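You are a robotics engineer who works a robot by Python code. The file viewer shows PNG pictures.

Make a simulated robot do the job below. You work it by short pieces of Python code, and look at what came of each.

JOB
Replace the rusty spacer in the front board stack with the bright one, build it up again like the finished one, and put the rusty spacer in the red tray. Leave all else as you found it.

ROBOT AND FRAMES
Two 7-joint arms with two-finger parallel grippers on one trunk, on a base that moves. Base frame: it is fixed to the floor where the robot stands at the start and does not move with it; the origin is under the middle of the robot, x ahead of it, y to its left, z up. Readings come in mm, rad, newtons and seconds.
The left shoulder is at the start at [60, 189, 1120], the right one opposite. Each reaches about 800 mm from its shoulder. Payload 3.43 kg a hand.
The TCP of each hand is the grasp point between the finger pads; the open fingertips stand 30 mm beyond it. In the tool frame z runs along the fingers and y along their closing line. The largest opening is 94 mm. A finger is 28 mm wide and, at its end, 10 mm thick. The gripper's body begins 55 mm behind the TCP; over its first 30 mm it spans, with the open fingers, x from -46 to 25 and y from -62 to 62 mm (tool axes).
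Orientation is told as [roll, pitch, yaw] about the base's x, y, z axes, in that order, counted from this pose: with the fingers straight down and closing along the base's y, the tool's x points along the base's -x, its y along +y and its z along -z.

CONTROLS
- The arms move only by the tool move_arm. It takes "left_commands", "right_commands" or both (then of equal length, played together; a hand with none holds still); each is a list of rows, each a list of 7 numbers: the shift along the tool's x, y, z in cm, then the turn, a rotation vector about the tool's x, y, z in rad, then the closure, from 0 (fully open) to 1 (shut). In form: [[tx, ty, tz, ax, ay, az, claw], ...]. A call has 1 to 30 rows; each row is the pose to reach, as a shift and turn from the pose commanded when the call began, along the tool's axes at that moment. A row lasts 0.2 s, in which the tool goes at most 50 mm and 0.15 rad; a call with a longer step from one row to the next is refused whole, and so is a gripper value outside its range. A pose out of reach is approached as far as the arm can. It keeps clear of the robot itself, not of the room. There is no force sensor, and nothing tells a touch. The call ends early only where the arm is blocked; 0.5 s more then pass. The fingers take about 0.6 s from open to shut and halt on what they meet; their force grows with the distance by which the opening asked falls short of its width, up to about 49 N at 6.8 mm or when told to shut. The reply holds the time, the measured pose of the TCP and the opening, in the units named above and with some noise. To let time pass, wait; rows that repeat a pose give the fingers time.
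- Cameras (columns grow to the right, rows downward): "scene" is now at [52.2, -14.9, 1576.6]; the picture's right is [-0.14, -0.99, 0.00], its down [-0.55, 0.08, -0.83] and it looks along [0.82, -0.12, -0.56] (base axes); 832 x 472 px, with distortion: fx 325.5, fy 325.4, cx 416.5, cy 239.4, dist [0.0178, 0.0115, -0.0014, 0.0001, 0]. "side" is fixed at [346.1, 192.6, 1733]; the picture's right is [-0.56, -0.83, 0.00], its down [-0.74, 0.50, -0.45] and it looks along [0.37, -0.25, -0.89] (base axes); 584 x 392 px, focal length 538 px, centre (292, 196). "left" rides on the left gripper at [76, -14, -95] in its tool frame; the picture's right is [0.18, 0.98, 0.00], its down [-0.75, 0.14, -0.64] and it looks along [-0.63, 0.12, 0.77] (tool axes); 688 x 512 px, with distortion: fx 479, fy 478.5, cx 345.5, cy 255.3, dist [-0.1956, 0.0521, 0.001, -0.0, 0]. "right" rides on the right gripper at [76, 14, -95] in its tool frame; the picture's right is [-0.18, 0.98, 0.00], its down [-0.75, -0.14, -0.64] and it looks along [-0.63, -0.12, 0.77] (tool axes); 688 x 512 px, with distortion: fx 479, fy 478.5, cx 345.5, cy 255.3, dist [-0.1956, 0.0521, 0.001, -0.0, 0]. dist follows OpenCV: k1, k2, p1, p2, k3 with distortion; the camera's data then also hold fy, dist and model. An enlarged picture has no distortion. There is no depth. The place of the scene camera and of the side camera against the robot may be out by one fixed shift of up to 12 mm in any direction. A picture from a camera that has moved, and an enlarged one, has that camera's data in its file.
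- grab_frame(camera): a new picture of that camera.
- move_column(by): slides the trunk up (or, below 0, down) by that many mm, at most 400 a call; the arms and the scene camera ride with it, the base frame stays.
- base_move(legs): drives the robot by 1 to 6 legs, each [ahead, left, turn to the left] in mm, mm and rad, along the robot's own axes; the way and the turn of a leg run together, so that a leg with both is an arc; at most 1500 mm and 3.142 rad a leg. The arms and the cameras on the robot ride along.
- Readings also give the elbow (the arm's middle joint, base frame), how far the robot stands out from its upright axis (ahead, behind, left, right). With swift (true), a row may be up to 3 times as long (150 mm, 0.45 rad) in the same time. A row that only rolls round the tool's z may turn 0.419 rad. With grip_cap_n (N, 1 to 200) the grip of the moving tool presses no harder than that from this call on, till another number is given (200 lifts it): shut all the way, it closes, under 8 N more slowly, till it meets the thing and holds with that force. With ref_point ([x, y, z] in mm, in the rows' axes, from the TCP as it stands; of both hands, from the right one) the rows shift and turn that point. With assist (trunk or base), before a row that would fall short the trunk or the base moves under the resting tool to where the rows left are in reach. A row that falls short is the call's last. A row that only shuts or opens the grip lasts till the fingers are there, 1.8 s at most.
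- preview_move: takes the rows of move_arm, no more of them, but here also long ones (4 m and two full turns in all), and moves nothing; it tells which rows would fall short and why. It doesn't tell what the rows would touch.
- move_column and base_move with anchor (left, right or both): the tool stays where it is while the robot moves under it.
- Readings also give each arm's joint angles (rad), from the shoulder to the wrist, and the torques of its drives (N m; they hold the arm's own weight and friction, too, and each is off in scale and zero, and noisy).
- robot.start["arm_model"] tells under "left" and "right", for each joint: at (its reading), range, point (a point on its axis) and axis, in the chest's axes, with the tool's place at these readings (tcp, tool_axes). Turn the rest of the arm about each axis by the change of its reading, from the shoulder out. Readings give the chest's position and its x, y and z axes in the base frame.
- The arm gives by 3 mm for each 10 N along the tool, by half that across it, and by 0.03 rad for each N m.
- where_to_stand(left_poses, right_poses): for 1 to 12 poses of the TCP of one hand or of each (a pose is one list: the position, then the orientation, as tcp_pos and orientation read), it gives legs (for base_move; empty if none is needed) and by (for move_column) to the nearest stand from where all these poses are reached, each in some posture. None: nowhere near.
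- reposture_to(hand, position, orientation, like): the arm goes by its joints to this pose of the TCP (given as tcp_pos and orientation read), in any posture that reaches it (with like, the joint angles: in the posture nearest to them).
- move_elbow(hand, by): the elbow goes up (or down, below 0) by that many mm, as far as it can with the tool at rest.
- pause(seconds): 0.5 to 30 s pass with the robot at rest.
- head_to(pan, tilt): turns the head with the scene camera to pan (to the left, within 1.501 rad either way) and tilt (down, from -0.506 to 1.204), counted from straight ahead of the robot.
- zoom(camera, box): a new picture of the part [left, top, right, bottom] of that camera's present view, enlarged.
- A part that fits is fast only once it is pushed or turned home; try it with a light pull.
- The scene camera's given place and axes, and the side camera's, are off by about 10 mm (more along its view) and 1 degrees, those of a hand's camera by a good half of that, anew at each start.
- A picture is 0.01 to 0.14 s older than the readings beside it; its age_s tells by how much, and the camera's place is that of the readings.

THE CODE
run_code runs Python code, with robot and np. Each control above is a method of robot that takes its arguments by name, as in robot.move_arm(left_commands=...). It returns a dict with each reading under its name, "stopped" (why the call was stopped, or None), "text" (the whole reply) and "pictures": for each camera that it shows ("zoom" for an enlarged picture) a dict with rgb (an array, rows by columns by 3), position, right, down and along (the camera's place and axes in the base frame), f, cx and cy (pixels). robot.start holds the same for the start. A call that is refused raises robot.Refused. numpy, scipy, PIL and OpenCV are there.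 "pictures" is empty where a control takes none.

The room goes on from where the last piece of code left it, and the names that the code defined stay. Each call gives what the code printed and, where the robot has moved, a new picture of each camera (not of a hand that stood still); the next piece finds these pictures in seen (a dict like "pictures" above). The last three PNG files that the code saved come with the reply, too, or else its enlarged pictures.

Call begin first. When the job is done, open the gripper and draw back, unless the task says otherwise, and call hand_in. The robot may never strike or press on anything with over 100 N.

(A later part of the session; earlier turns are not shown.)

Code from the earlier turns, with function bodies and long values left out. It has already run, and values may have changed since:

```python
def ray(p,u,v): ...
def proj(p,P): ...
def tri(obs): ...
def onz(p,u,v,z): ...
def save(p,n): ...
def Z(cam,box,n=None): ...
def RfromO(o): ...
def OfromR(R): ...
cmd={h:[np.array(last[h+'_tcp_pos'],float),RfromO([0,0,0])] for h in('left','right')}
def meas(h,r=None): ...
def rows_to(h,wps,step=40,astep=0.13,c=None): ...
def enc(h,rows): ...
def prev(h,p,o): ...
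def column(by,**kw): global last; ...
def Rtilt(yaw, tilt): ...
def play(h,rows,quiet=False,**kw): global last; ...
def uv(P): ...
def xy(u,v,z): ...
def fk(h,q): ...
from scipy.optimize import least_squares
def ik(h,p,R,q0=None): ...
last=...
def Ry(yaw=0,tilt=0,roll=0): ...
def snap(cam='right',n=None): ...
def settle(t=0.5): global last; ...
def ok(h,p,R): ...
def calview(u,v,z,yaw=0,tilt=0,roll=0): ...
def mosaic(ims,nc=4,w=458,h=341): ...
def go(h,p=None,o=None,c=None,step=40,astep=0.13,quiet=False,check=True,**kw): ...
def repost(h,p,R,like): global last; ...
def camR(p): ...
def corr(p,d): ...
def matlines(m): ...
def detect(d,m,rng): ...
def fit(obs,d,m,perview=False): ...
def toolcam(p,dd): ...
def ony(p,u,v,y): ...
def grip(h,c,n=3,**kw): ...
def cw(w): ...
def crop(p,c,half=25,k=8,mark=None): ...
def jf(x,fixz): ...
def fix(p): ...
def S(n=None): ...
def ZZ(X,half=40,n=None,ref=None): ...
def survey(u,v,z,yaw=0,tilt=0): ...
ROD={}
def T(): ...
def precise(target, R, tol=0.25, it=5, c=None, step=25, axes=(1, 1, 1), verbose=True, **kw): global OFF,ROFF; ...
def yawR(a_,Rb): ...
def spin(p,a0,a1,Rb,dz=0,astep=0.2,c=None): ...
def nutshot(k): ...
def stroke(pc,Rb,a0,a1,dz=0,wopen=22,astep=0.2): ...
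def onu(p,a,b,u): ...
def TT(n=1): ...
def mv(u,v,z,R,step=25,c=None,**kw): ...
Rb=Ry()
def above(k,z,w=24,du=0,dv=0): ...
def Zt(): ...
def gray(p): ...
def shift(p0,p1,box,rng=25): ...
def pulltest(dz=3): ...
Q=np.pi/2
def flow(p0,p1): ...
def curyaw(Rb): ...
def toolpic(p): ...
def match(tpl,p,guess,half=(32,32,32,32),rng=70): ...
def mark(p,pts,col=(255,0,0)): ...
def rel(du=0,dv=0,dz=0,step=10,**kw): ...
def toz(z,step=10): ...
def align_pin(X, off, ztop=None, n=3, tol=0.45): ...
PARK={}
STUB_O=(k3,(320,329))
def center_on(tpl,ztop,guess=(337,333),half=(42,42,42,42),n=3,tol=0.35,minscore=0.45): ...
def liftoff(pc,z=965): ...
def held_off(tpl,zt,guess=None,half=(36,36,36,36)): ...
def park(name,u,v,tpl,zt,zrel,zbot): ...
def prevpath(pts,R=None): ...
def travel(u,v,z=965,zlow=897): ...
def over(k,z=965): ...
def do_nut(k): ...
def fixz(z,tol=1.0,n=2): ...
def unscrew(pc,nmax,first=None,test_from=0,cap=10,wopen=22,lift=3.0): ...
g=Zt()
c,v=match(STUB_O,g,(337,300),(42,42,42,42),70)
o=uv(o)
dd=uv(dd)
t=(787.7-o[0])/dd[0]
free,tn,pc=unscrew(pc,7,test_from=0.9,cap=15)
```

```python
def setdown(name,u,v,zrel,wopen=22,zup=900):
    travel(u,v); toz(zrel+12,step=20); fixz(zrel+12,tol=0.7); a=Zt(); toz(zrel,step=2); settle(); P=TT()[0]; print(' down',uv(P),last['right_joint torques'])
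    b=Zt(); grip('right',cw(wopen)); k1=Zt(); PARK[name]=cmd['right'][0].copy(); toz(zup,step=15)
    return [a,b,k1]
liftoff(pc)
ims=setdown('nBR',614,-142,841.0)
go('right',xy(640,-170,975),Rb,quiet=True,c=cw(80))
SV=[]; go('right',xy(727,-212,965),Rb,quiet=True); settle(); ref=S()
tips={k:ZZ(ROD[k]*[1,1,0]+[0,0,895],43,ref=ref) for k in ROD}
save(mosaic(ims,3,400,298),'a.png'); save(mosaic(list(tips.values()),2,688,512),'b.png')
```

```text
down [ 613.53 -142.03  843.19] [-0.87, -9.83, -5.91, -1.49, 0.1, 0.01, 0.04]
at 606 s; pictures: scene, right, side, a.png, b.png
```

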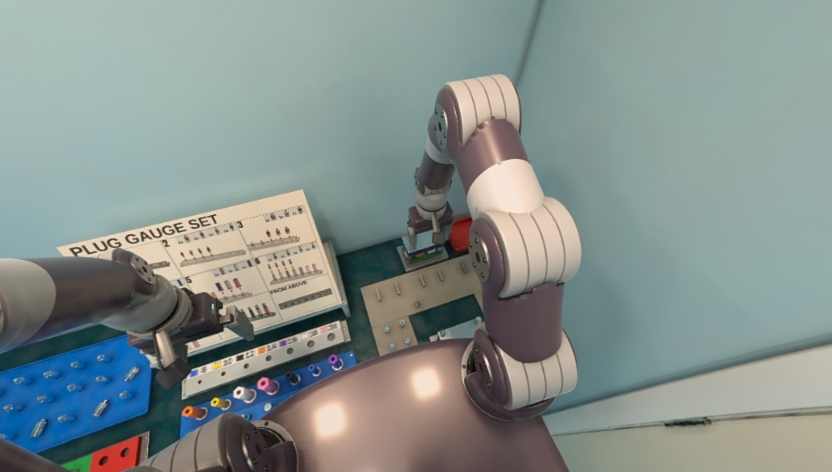

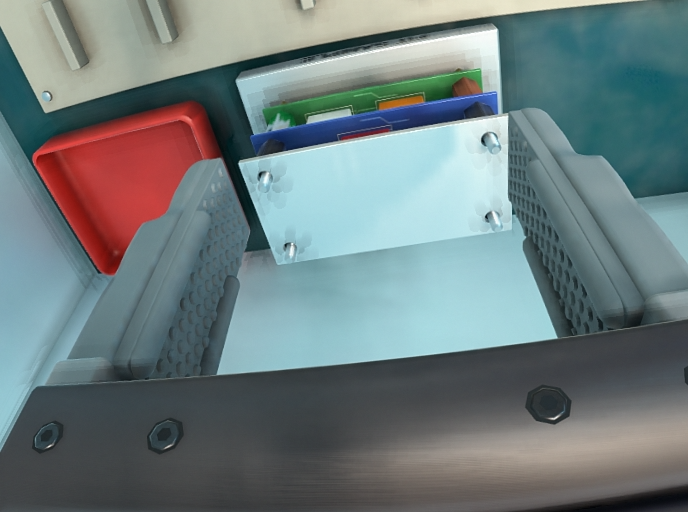

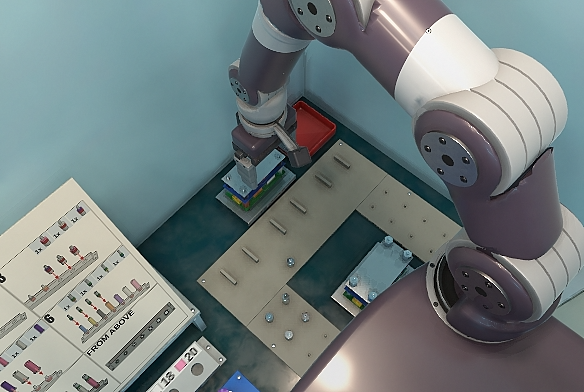

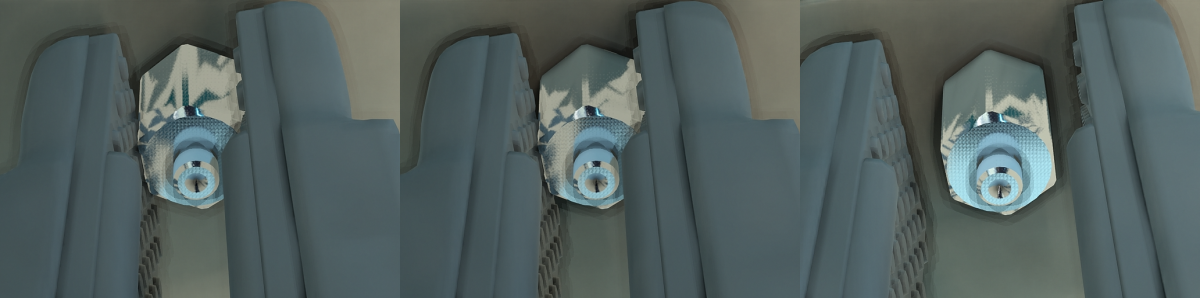

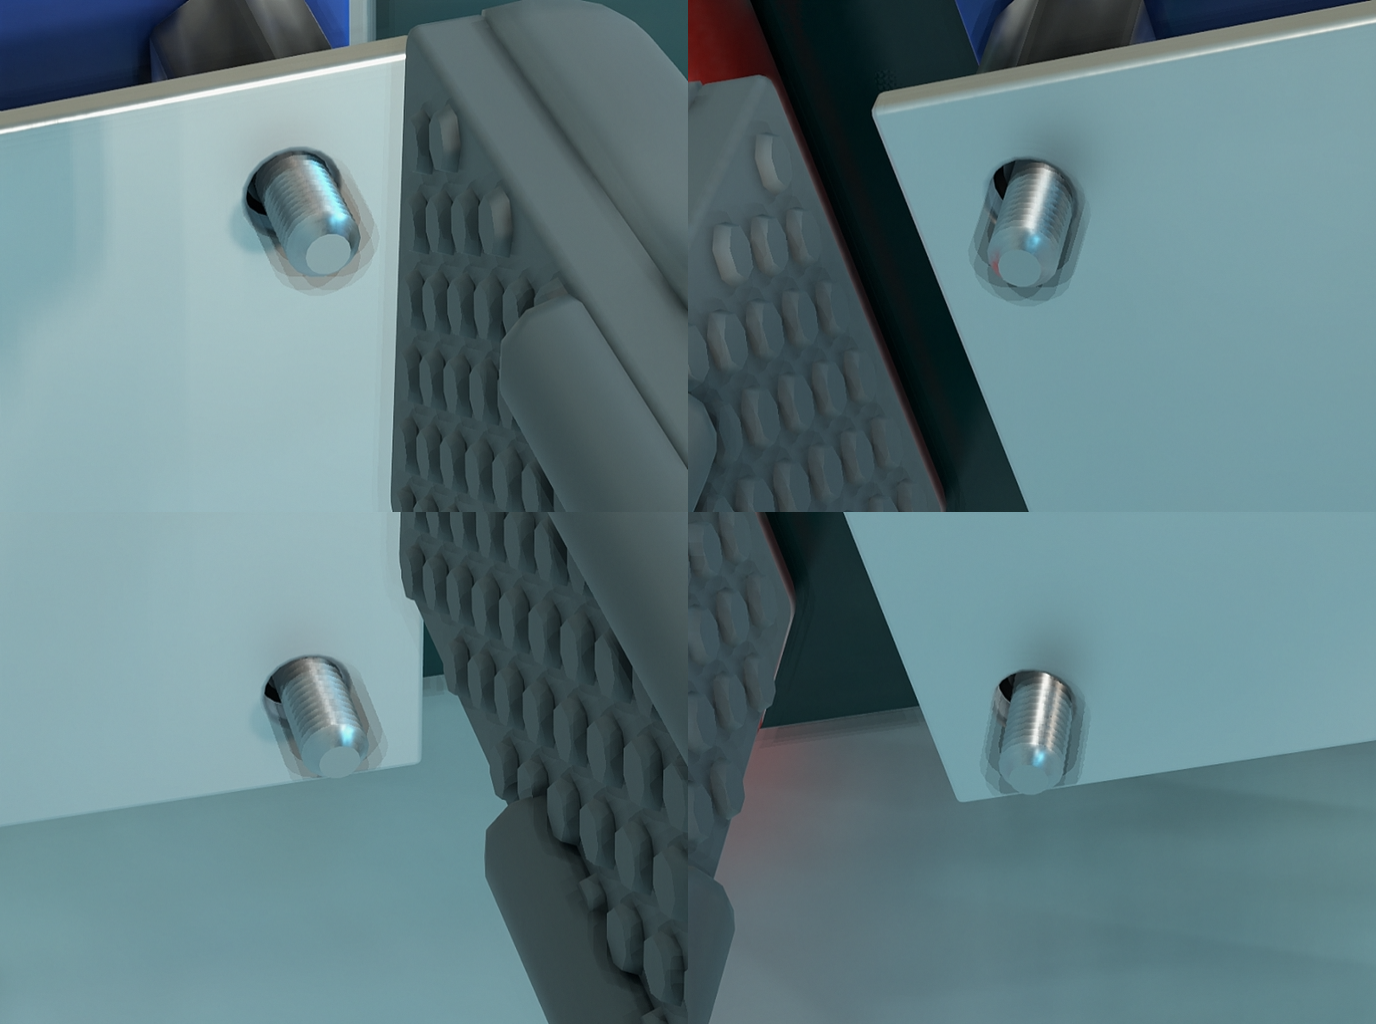

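```python
tp={'FL':(328,254),'FR':(332,268),'BL':(339,250),'BR':(342,267)}
for k in tp: ROD[k]=onz(tips[k],*tp[k],895); print(k,uv(ROD[k]))
TIPPIC=dict(tips); TIPPX=dict(tp)
go('right',xy(665,-208,935),Rb,quiet=True); settle(); r1=ZZ(xy(680,-180,812),60)
go('right',xy(680,-215,950),Ry(Q),quiet=True); go('right',xy(680,-225,900),Ry(Q),quiet=True); settle(); r2=ZZ(xy(680,-180,812),60)
save(mosaic([r1,r2],2,688,512),'a.png')
```

```text
FL [ 748.69 -166.81  895.  ]
FR [ 750.57 -259.36  895.  ]
BL [ 786.95 -166.08  895.  ]
BR [ 788.81 -258.54  895.  ]
at 611 s; pictures: scene, right, side, a.png
```

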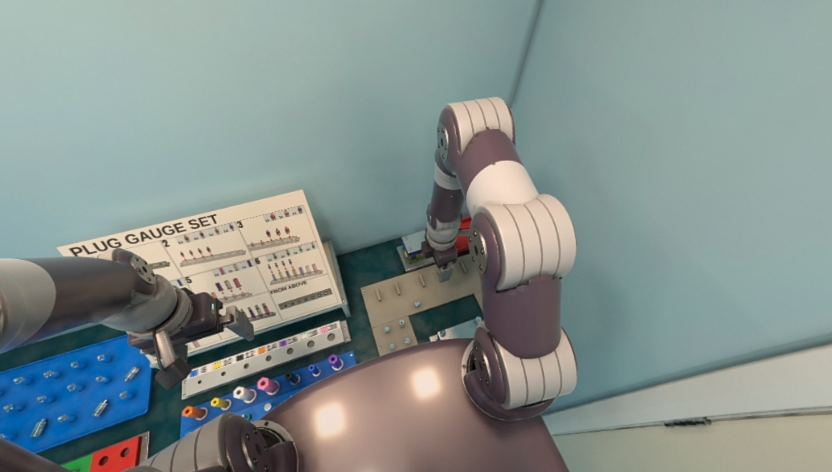

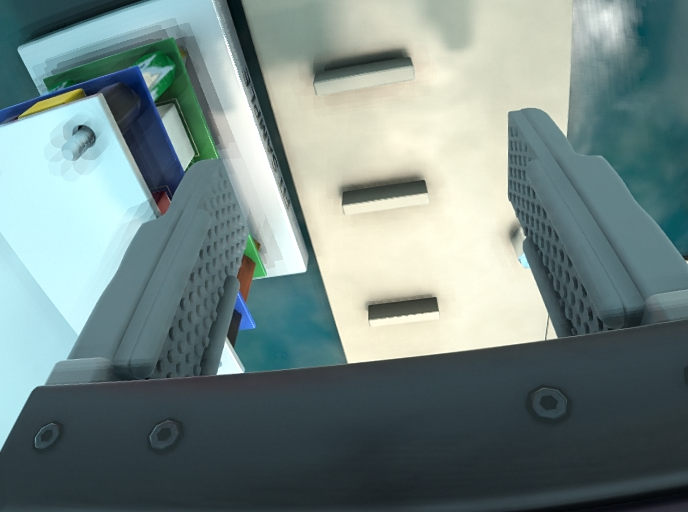

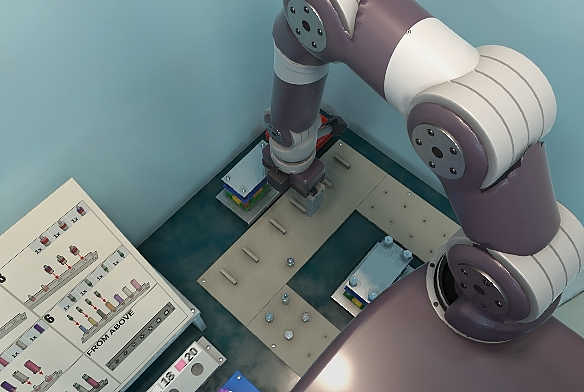

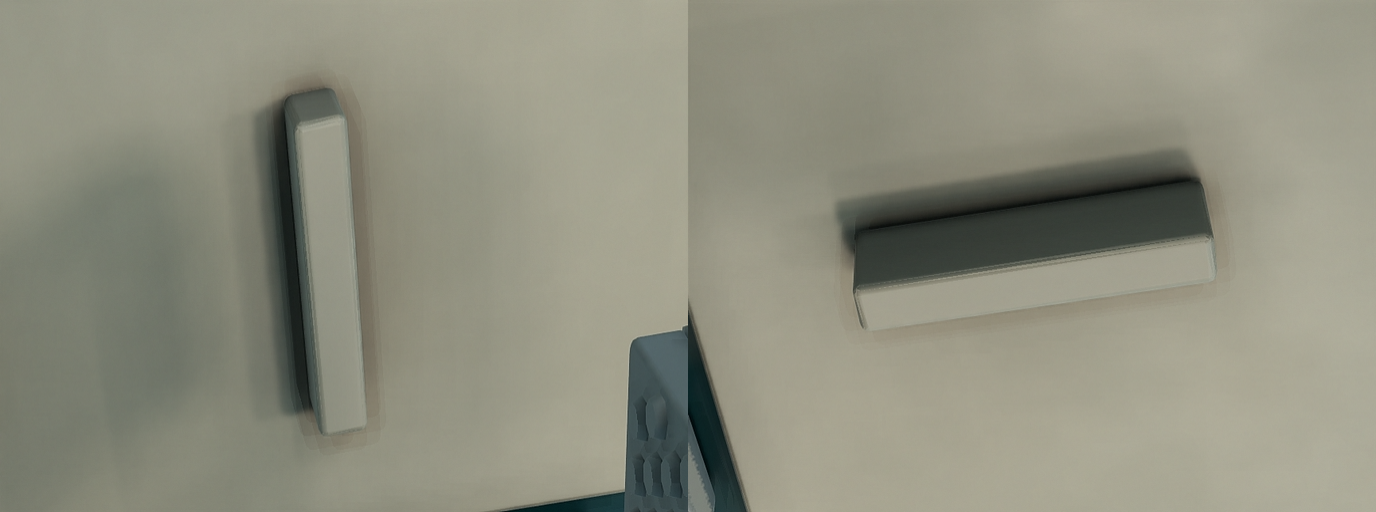

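```python
for a_,b_ in [((297,126),(524,235)),((346,118),(527,281)),((322,435),(167,291)),((366,429),(176,331))]:
    X,e=tri([(r1,*a_),(r2,*b_)]); print(uv(X),e)
def stackpose():
    c=np.mean([uv(v) for v in ROD.values()],0); a=uv(ROD['FL']+ROD['BL']-ROD['FR']-ROD['BR']); b=uv(ROD['BL']+ROD['BR']-ROD['FL']-ROD['FR'])
    yaw=(np.arctan2(-a[0],a[1])*92**2+np.arctan2(b[1],b[0])*38**2)/(92**2+38**2); return c,yaw
c,sy=stackpose(); print(c,sy)
toz(955,step=25); RC=Ry(Q+sy)
go('right',xy(c[0],c[1],955),RC,c=cw(70),quiet=True)
mv(c[0],c[1],907,RC,step=15); fixz(907); settle(); cv0=S()
print({k:proj(cv0,v)[0] for k,v in ROD.items()})
save(mark(cv0,[proj(cv0,v)[0] for v in ROD.values()]),'a.png')
```

```text
[ 661.01 -183.02  817.38] [0.19 0.19]
[ 661.12 -177.63  817.67] [0.14 0.14]
[ 697.99 -183.16  818.16] [0.08 0.08]
[ 698.14 -177.83  817.97] [0.2 0.2]
[ 768.75 -212.7   895.  ] 0.020257726293179054
at [ 767.89 -213.5   907.05] err [-0.87 -0.8   0.05] rot [-0.31  1.03  0.99] w 69.7
{'FL': array([449.1 , 319.13]), 'FR': array([421.37,  18.15]), 'BL': array([332.76, 332.59]), 'BR': array([246.56,  51.48])}
at 615 s; pictures: scene, right, side, a.png
```

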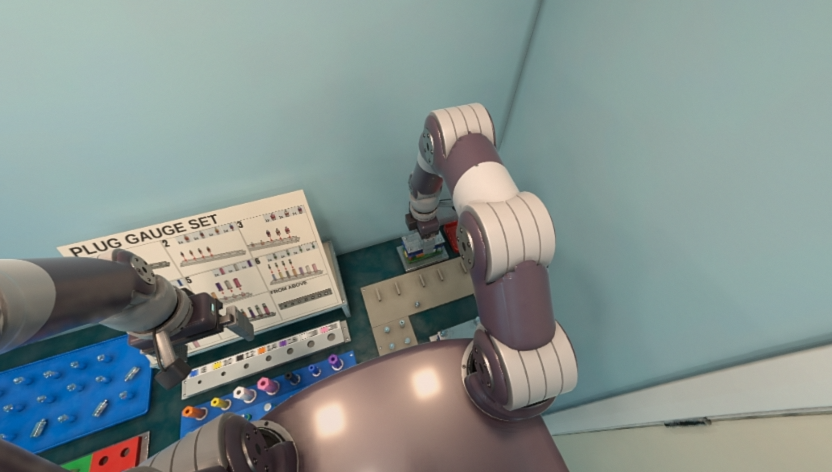

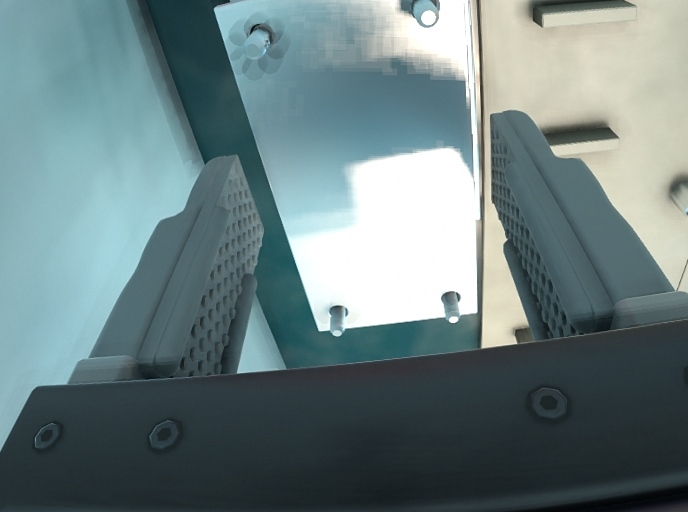

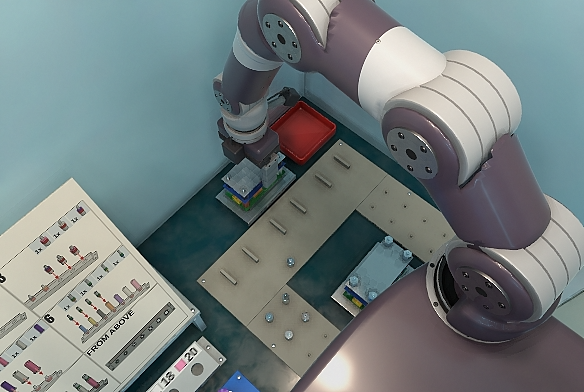

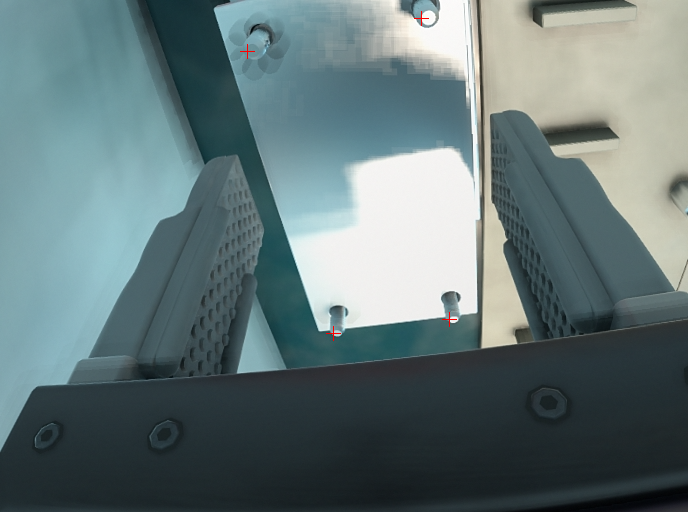

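```python
PAT={'FL':(-19,46),'FR':(-19,-46),'BL':(19,46),'BR':(19,-46)}
def patpts(x,keys):
    c,s=np.cos(x[3]),np.sin(x[3]); return np.array([xy(x[0]+c*PAT[k][0]-s*PAT[k][1],x[1]+s*PAT[k][0]+c*PAT[k][1],x[2]) for k in keys])
def pnp(obs_,z0=895,zw=0.0):
    # obs_: {key:(pic,px,py)}
    ks=list(obs_)
    def f(x):
        P=patpts(x,ks); r=np.concatenate([(proj(obs_[k][0],P[i])[0]-obs_[k][1:])*479/obs_[k][0]['f'] for i,k in enumerate(ks)]); return np.r_[r,(x[2]-z0)*zw]
    s=least_squares(f,[768,-212,z0,0]); print(' pnp',s.x[:3],'yaw',round(s.x[3],4),'res',np.abs(s.fun).max().round(2)); return s.x
x=pnp({k:(TIPPIC[k],*TIPPX[k]) for k in TIPPX})
x=pnp({'FL':(cv0,453.5,319),'FR':(cv0,428,18),'BL':(cv0,337,332),'BR':(cv0,253,50)}); e=x[:2]-uv(cv0['T'][0])[:2]; print(e)
rel(e[0],e[1]); settle()
r=grip('right',1,n=2,grip_cap_n=20); print(r['right_gripper_width'],r['right_joint torques']); cv1=S(); zc0=cmd['right'][0].copy()
for i in range(4):
    rel(dz=4,step=2); print(uv(TT()[0]),last['right_joint torques'][1])
cv2_=S('a.png')
```

```text
pnp [ 768.09 -212.63  895.94] yaw 0.0203 res 0.09
 pnp [ 767.3  -213.02  895.55] yaw 0.0195 res 0.29
[-1.    0.77]
55.5 [-0.96, -13.68, -8.56, -3.65, 0.22, -0.11, 0.03]
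[ 768.15 -212.6   910.8 ] -14.09
[ 767.52 -211.64  915.33] -14.06
[ 767.72 -211.61  918.46] -14.22
[ 766.91 -211.92  922.94] -15.02
at 620 s; pictures: scene, right, side, a.png
```

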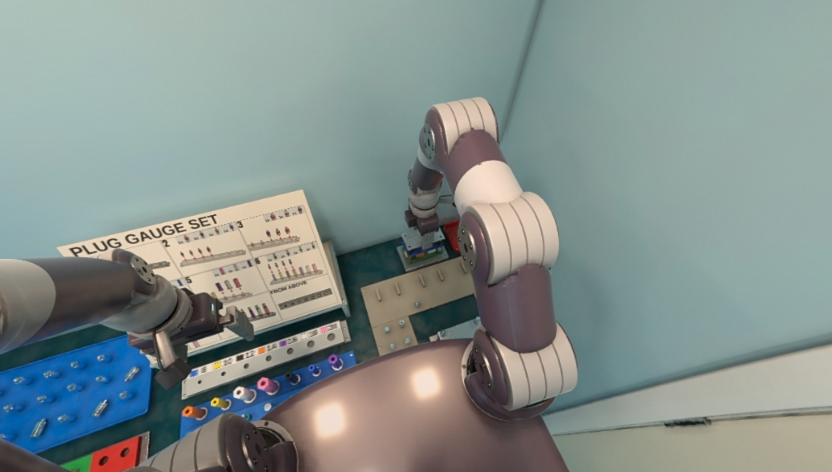

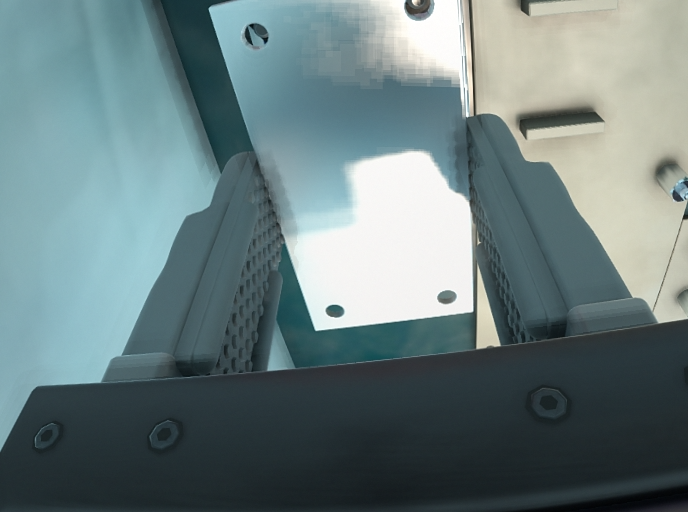

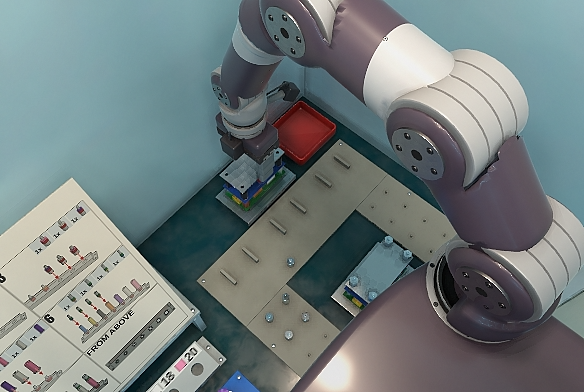

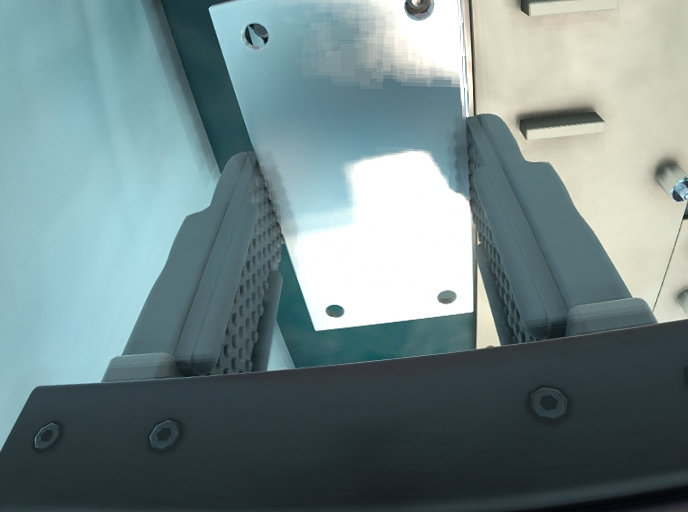

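```python
toz(950,step=15)
R90=Ry(Q)
go('right',xy(677,-79.5,950),R90,quiet=True,step=25)
toz(856,step=20); fixz(856,tol=0.7); a=S(); toz(842.5,step=2); settle(); print(uv(TT()[0]),last['right_joint torques'])
b=S(); grip('right',cw(66)); PARK['cover']=cmd['right'][0].copy(); c_=S(); toz(950,step=15)
go('right',xy(727,-212,965),Rb,quiet=True,c=cw(80)); settle(); ref=S()
tips={k:ZZ(ROD[k]*[1,1,0]+[0,0,888],43,ref=ref) for k in ROD}
save(mosaic([a,b,c_],3,400,298),'a.png'); save(mosaic(list(tips.values()),2,688,512),'b.png')
```

```text
[676.5  -79.71 843.11] [-0.69, -13.17, -7.76, -2.55, 0.07, -0.03, 0.08]
at 633 s; pictures: scene, right, side, a.png, b.png
```

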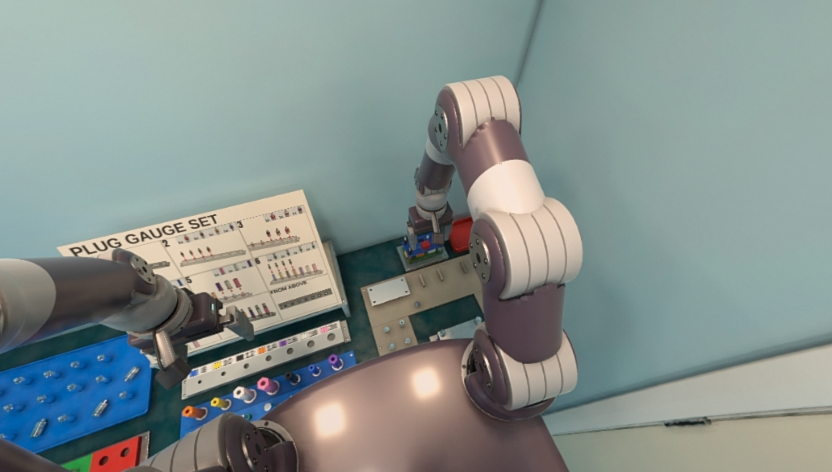

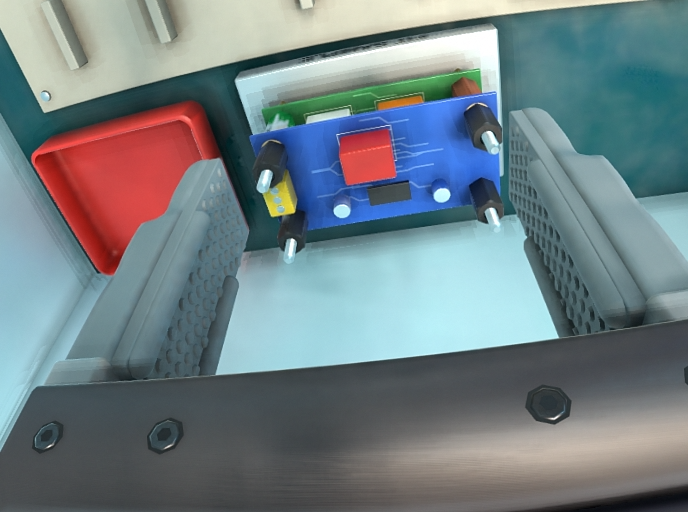

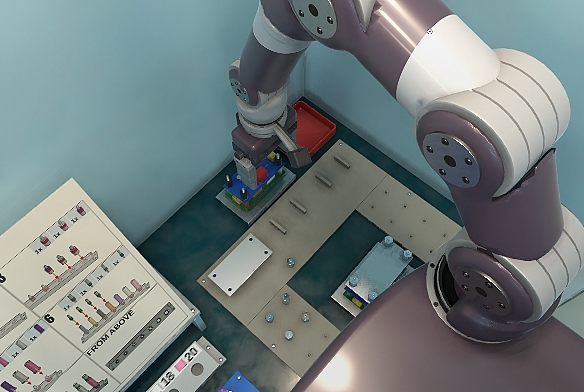

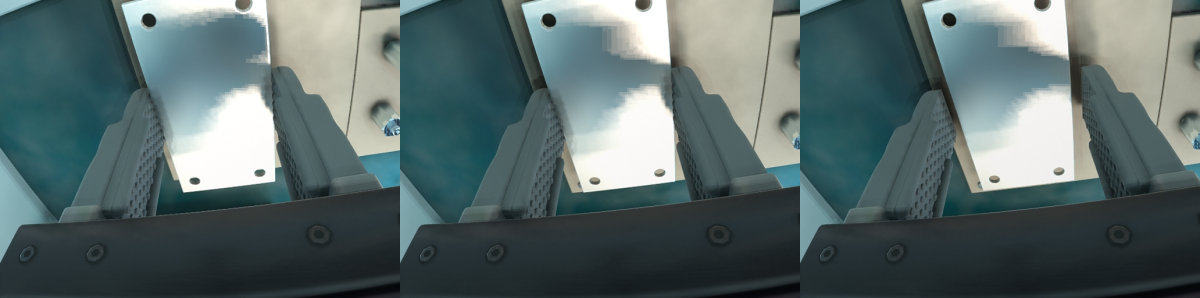

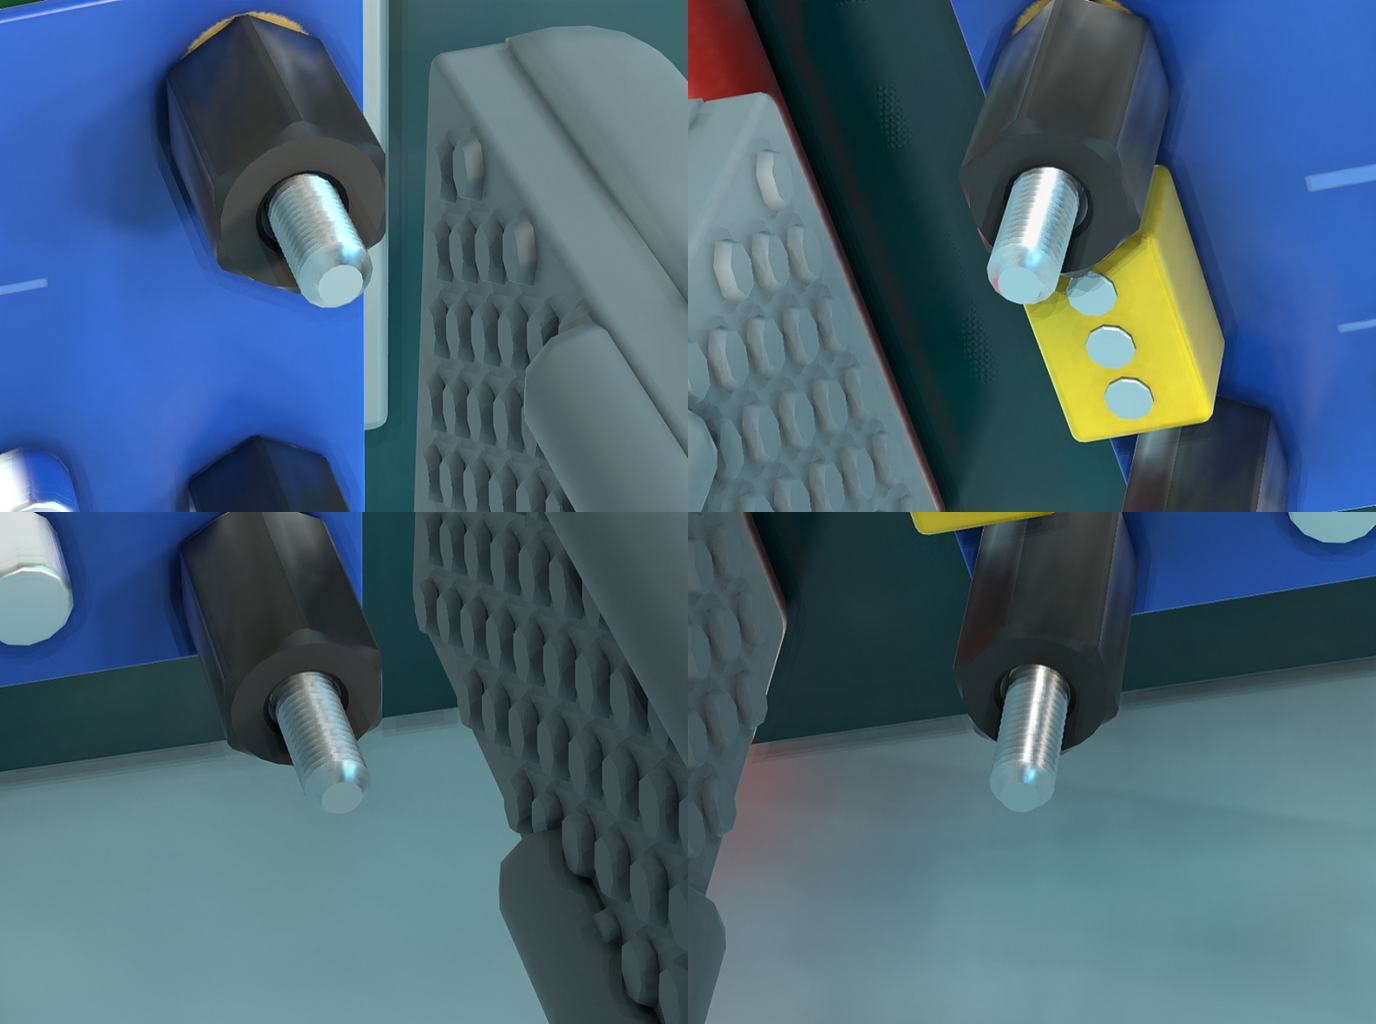

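```python
ZT=895.7
x=pnp({k:(tips[k],*a_) for k,a_ in {'FL':(341,286),'FR':(333,285),'BL':(342,285),'BR':(334,283)}.items()})
def setrods(x):
    global SY
    for k,P in zip(PAT,patpts(x,list(PAT))): ROD[k]=P*[1,1,0]+[0,0,ZT]
    SY=x[3]
setrods(x)
bluepic=ref
over('FL'); above('FL',935,w=22); above('FL',904.7,w=22); fixz(904.7,tol=0.7); settle(); tg=Zt(); print(proj(tg,ROD['FL'])); save(tg,'a.png')
```

```text
pnp [ 767.41 -212.98  893.3 ] yaw 0.0192 res 0.19
at [ 747.31 -168.03  935.64] err [-0.22 -0.67  0.64] rot [-2.92  1.7  -0.07] w 64.1
at [ 746.81 -167.92  905.05] err [-0.73 -0.56  0.35] rot [-1.96 -1.08  0.88] w 24.3
[[351.98 370.34]]
at 638 s; pictures: scene, right, side, a.png
```

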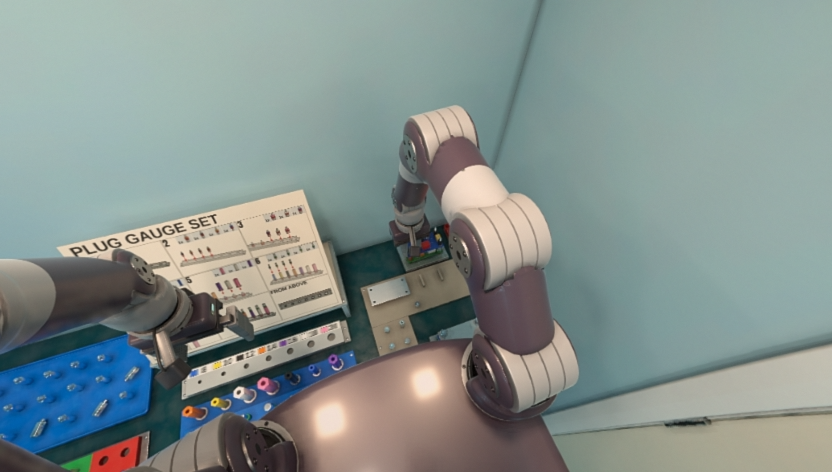

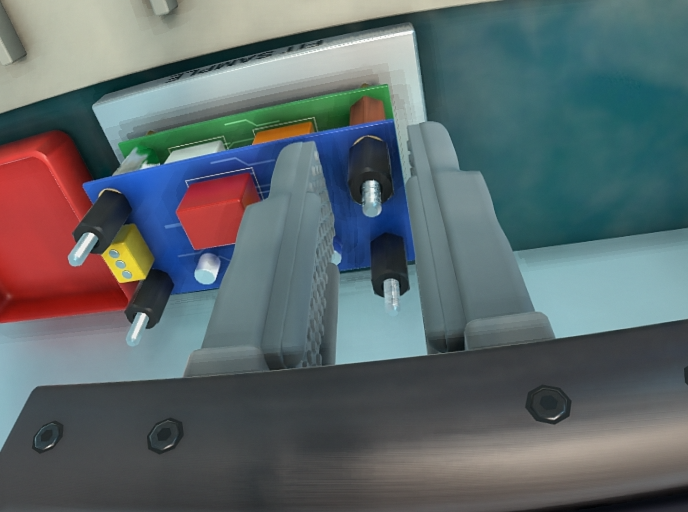

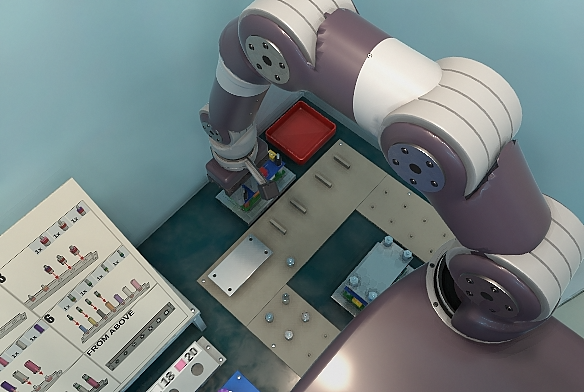

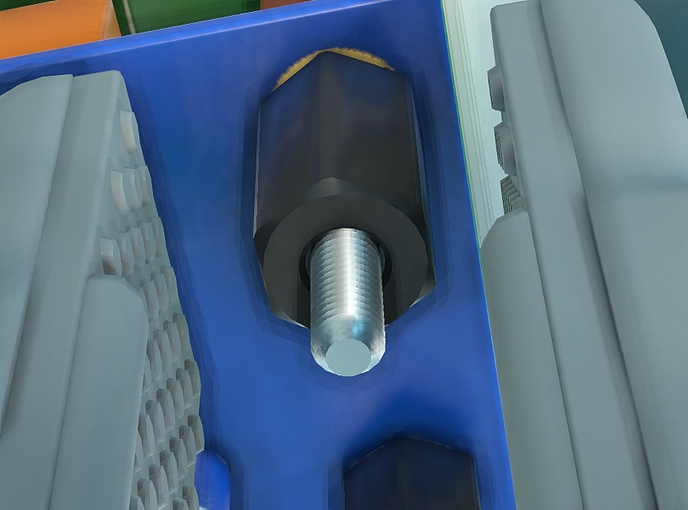

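```python
ZT=895.0
TIP_T=(tg,(348,357))
def pick_sleeve(k,zg,cap=10,zup=965,n=3,tpl=None):
    over(k); grip('right',cw(22),n=1); above(k,zg+30,w=22); above(k,zg,w=22); fixz(zg,tol=0.7)
    g=Zt(); X,im=center_on(tpl or TIP_T,ZT,guess=proj(g,ROD[k])[0],half=(44,40,44,28),n=n,tol=0.6)
    return im
def slide_up(zup=965,cap=10):
    r=grip('right',1,n=1,grip_cap_n=cap); t0=r['right_joint torques'][1]; print(' grip',r['right_gripper_width'],t0); a=Zt(); z0=cmd['right'][0][2]; ts=[]
    for dz in (5,10,10,12):
        r=rel(dz=dz,step=3); ts.append(r['right_joint torques'][1])
        if ts[-1]<t0-3.2: print(ts); raise RuntimeError('binding')
    toz(zup,step=8); b=Zt(); print(' lift',ts,last['right_gripper_width']); return a,b
X,im=center_on(TIP_T,ZT,guess=(348,357),half=(44,40,44,28),tol=0.6)
a,b=slide_up()
ims=setdown('bFL',765,-92,845.0)
save(mosaic([a,b]+ims[1:],4,400,298),'a.png')
```

```text
top [ 746.43 -167.47  895.  ] px [363. 354.] score 0.99 err [0.33 1.71]
 top [ 747.65 -167.65  895.  ] px [331. 352.] score 0.99 err [ 0.12 -0.38]
 grip 12.1 -13.81
 lift [-13.63, -13.51, -13.45, -13.68] 11.9
 down [763.75 -92.41 845.38] [-0.69, -15.17, -8.9, -3.77, 0.09, 0.03, 0.06]
at 654 s; pictures: scene, right, side, a.png
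```

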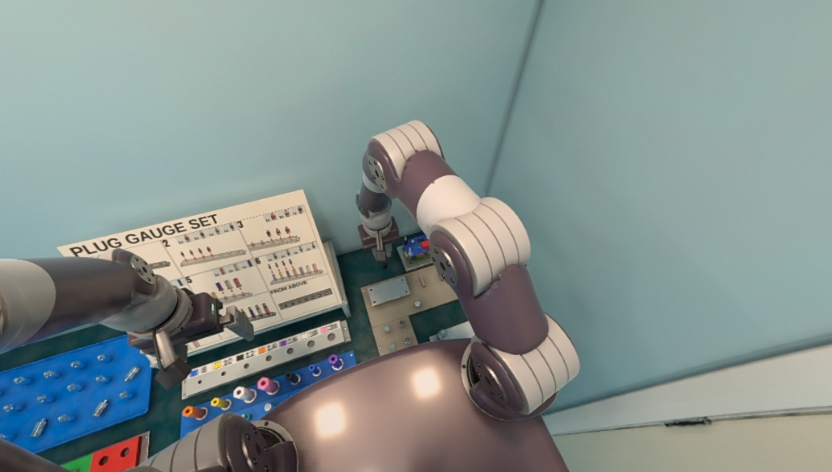

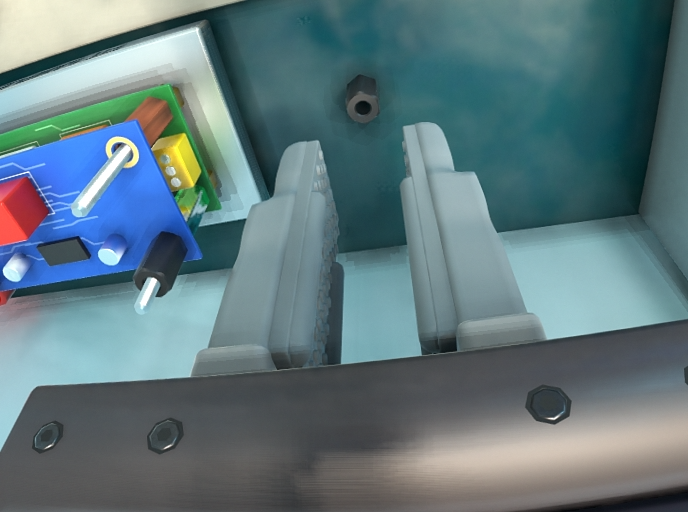

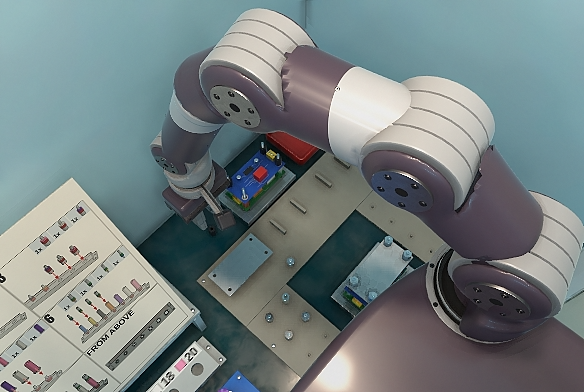

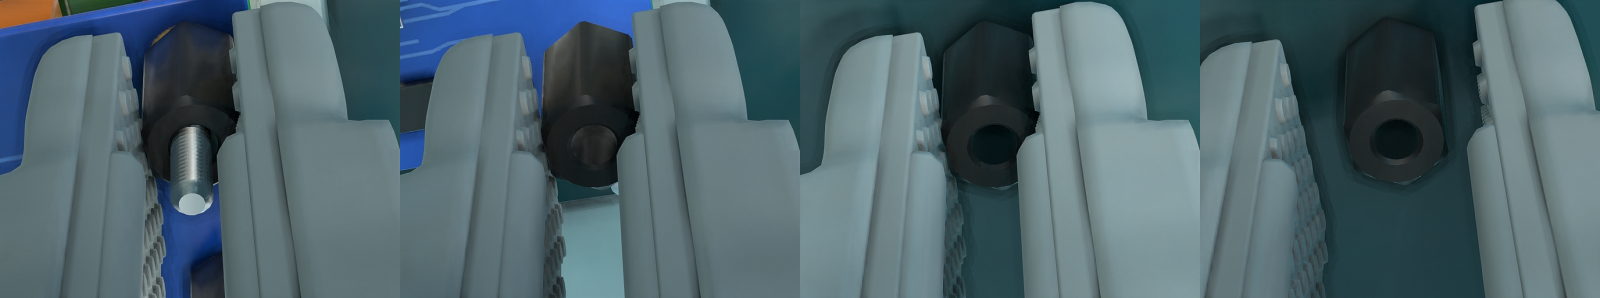

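```python
out=[]
for k,(u,v) in {'BL':(798,-92),'FR':(765,-54),'BR':(798,-54)}.items():
    im=pick_sleeve(k,904.7); a,b=slide_up(); ims=setdown('b'+k,u,v,844.2); out+=[im,b,ims[1],ims[2]]
go('right',xy(760,-70,965),Rb,quiet=True); out2=S()
save(mosaic(out,4,344,256),'a.png')
```

```text
at [ 784.54 -167.15  935.38] err [-0.99 -0.52  0.68] rot [-0.67  0.89  1.93] w 21.5
at [ 785.95 -168.54  905.37] err [ 0.43 -1.91  0.67] rot [-0.38 -1.59  1.54] w 21.5
 top [ 785.52 -167.37  895.  ] px [354. 343.] score 0.68 err [-0.53  1.25]
 top [ 784.75 -167.08  895.  ] px [331. 352.] score 0.67 err [-1.64 -0.13]
 top [ 783.97 -166.36  895.  ] px [339. 375.] score 0.67 err [0.52 0.06]
 grip 11.5 -14.74
 lift [-14.13, -14.51, -14.13, -14.03] 11.5
 down [797.99 -92.9  844.93] [-0.62, -15.98, -9.39, -4.28, 0.08, 0.02, 0.07]
at [ 749.29 -260.58  934.05] err [-0.01 -1.24 -0.65] rot [-0.49  3.91  2.42] w 21.9
at [ 749.85 -260.28  904.12] err [ 0.56 -0.94 -0.58] rot [-3.54  3.42  1.79] w 21.9
 top [ 748.91 -259.31  895.  ] px [352. 355.] score 0.86 err [-1.22  1.17]
 top [ 748.66 -258.3   895.  ] px [329. 373.] score 0.8 err [ 0.92 -0.65]
 top [ 749.29 -258.91  895.  ] px [343. 363.] score 0.85 err [-0.01  0.41]
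 grip 11.6 -14.11
 lift [-13.5, -13.95, -14.13, -13.38] 11.6
 down [764.57 -53.62 844.71] [-0.67, -15.21, -9.02, -3.99, 0.08, 0.04, 0.05]
at [ 787.3  -258.83  934.51] err [ 0.01 -0.22 -0.19] rot [-1.28  0.02  2.58] w 21.5
at [ 786.77 -259.41  906.13] err [-0.52 -0.8   1.43] rot [-1.44  0.65  1.6 ] w 21.5
 top [ 786.73 -258.45  895.  ] px [355. 358.] score 0.59 err [-0.06  1.22]
 top [ 787.48 -258.69  895.  ] px [338. 356.] score 0.59 err [0.11 0.08]
 grip 11.3 -15.37
 lift [-14.55, -14.39, -14.26, -14.39] 11.2
 down [797.45 -54.37 845.19] [-0.62, -16.13, -9.41, -4.38, 0.1, 0.03, 0.07]
at 719 s; pictures: scene, right, side, a.png
```

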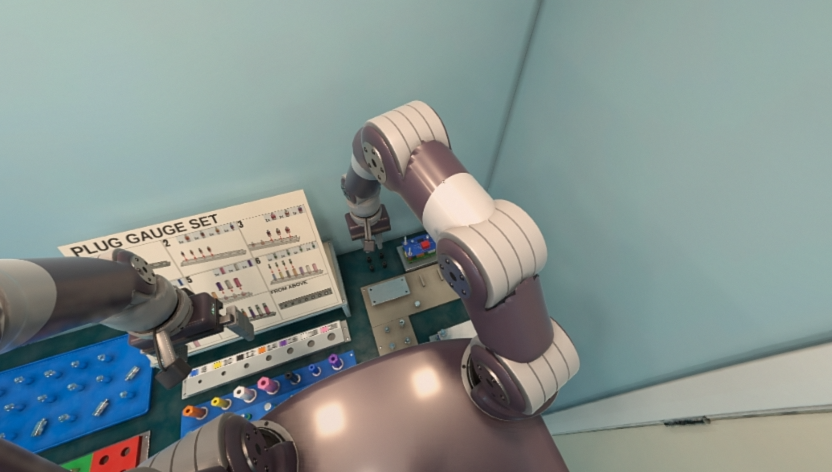

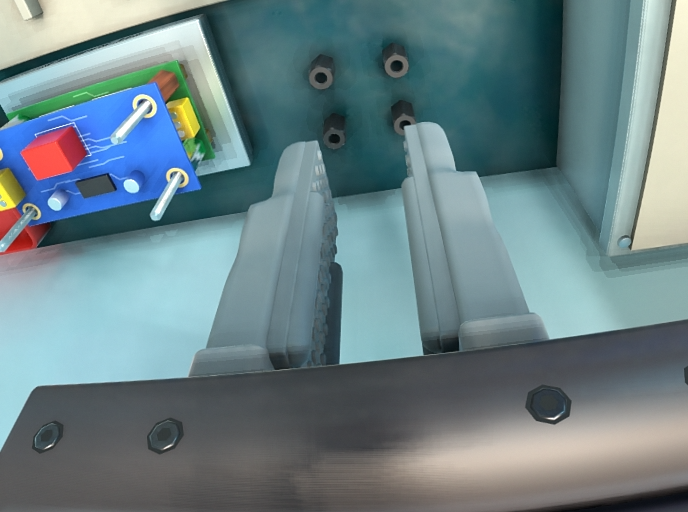

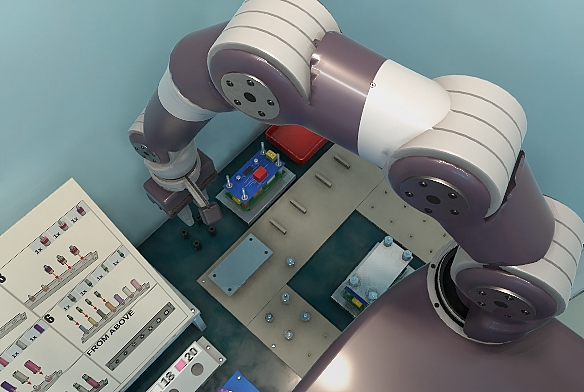

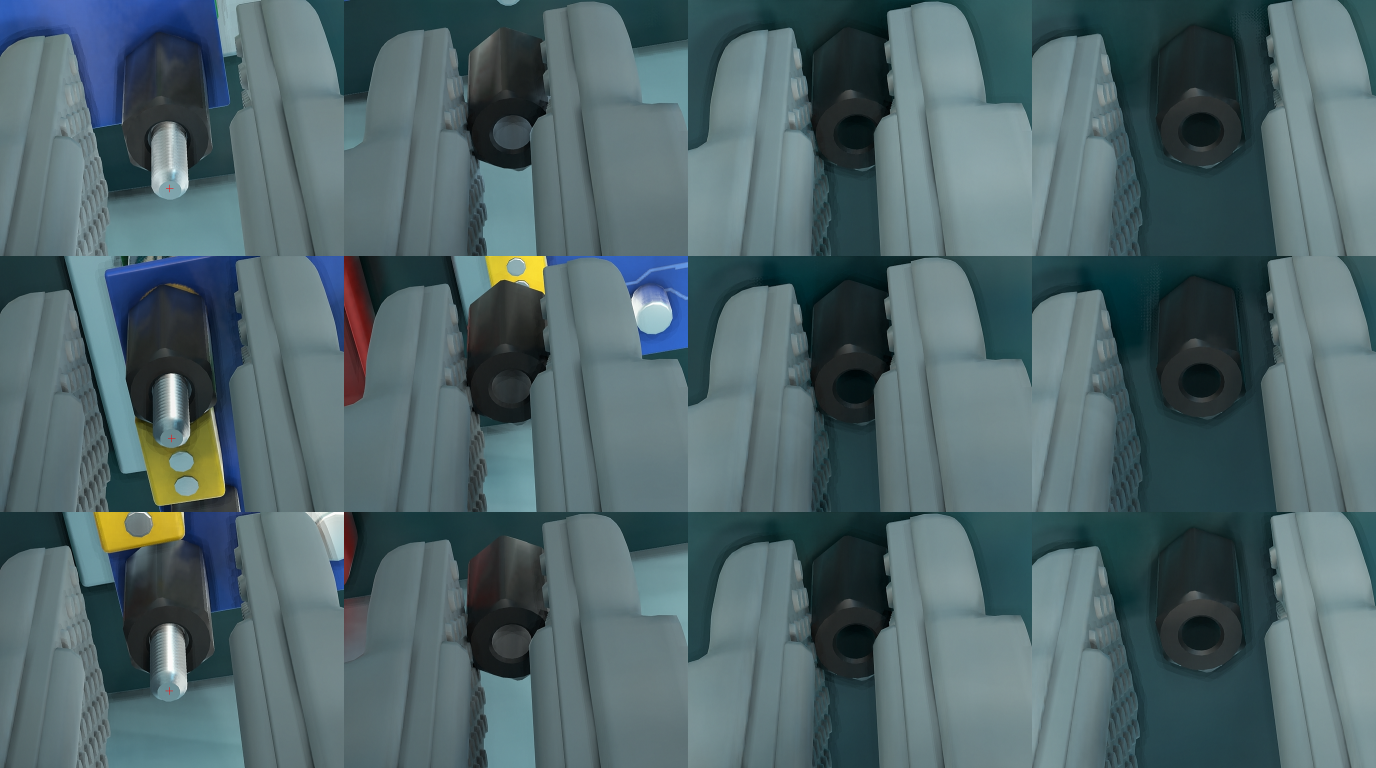

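```python
c,sy=stackpose(); RC=Ry(Q+sy)
go('right',xy(c[0],c[1],965),RC,c=cw(70),quiet=True); grip('right',cw(70),n=1)
mv(c[0],c[1],907,RC,step=20); settle(); bv0=S()
tz={k:ZZ(ROD[k],43,ref=bv0) for k in ROD}
save(mosaic([mark(tz[k],proj(tz[k],ROD[k])) for k in ROD],2,688,512),'a.png')
```

```text
at [ 767.28 -213.35  906.18] err [-0.13 -0.37 -0.82] rot [-1.25  6.1   5.56] w 70.6
at 724 s; pictures: scene, right, side, a.png
```

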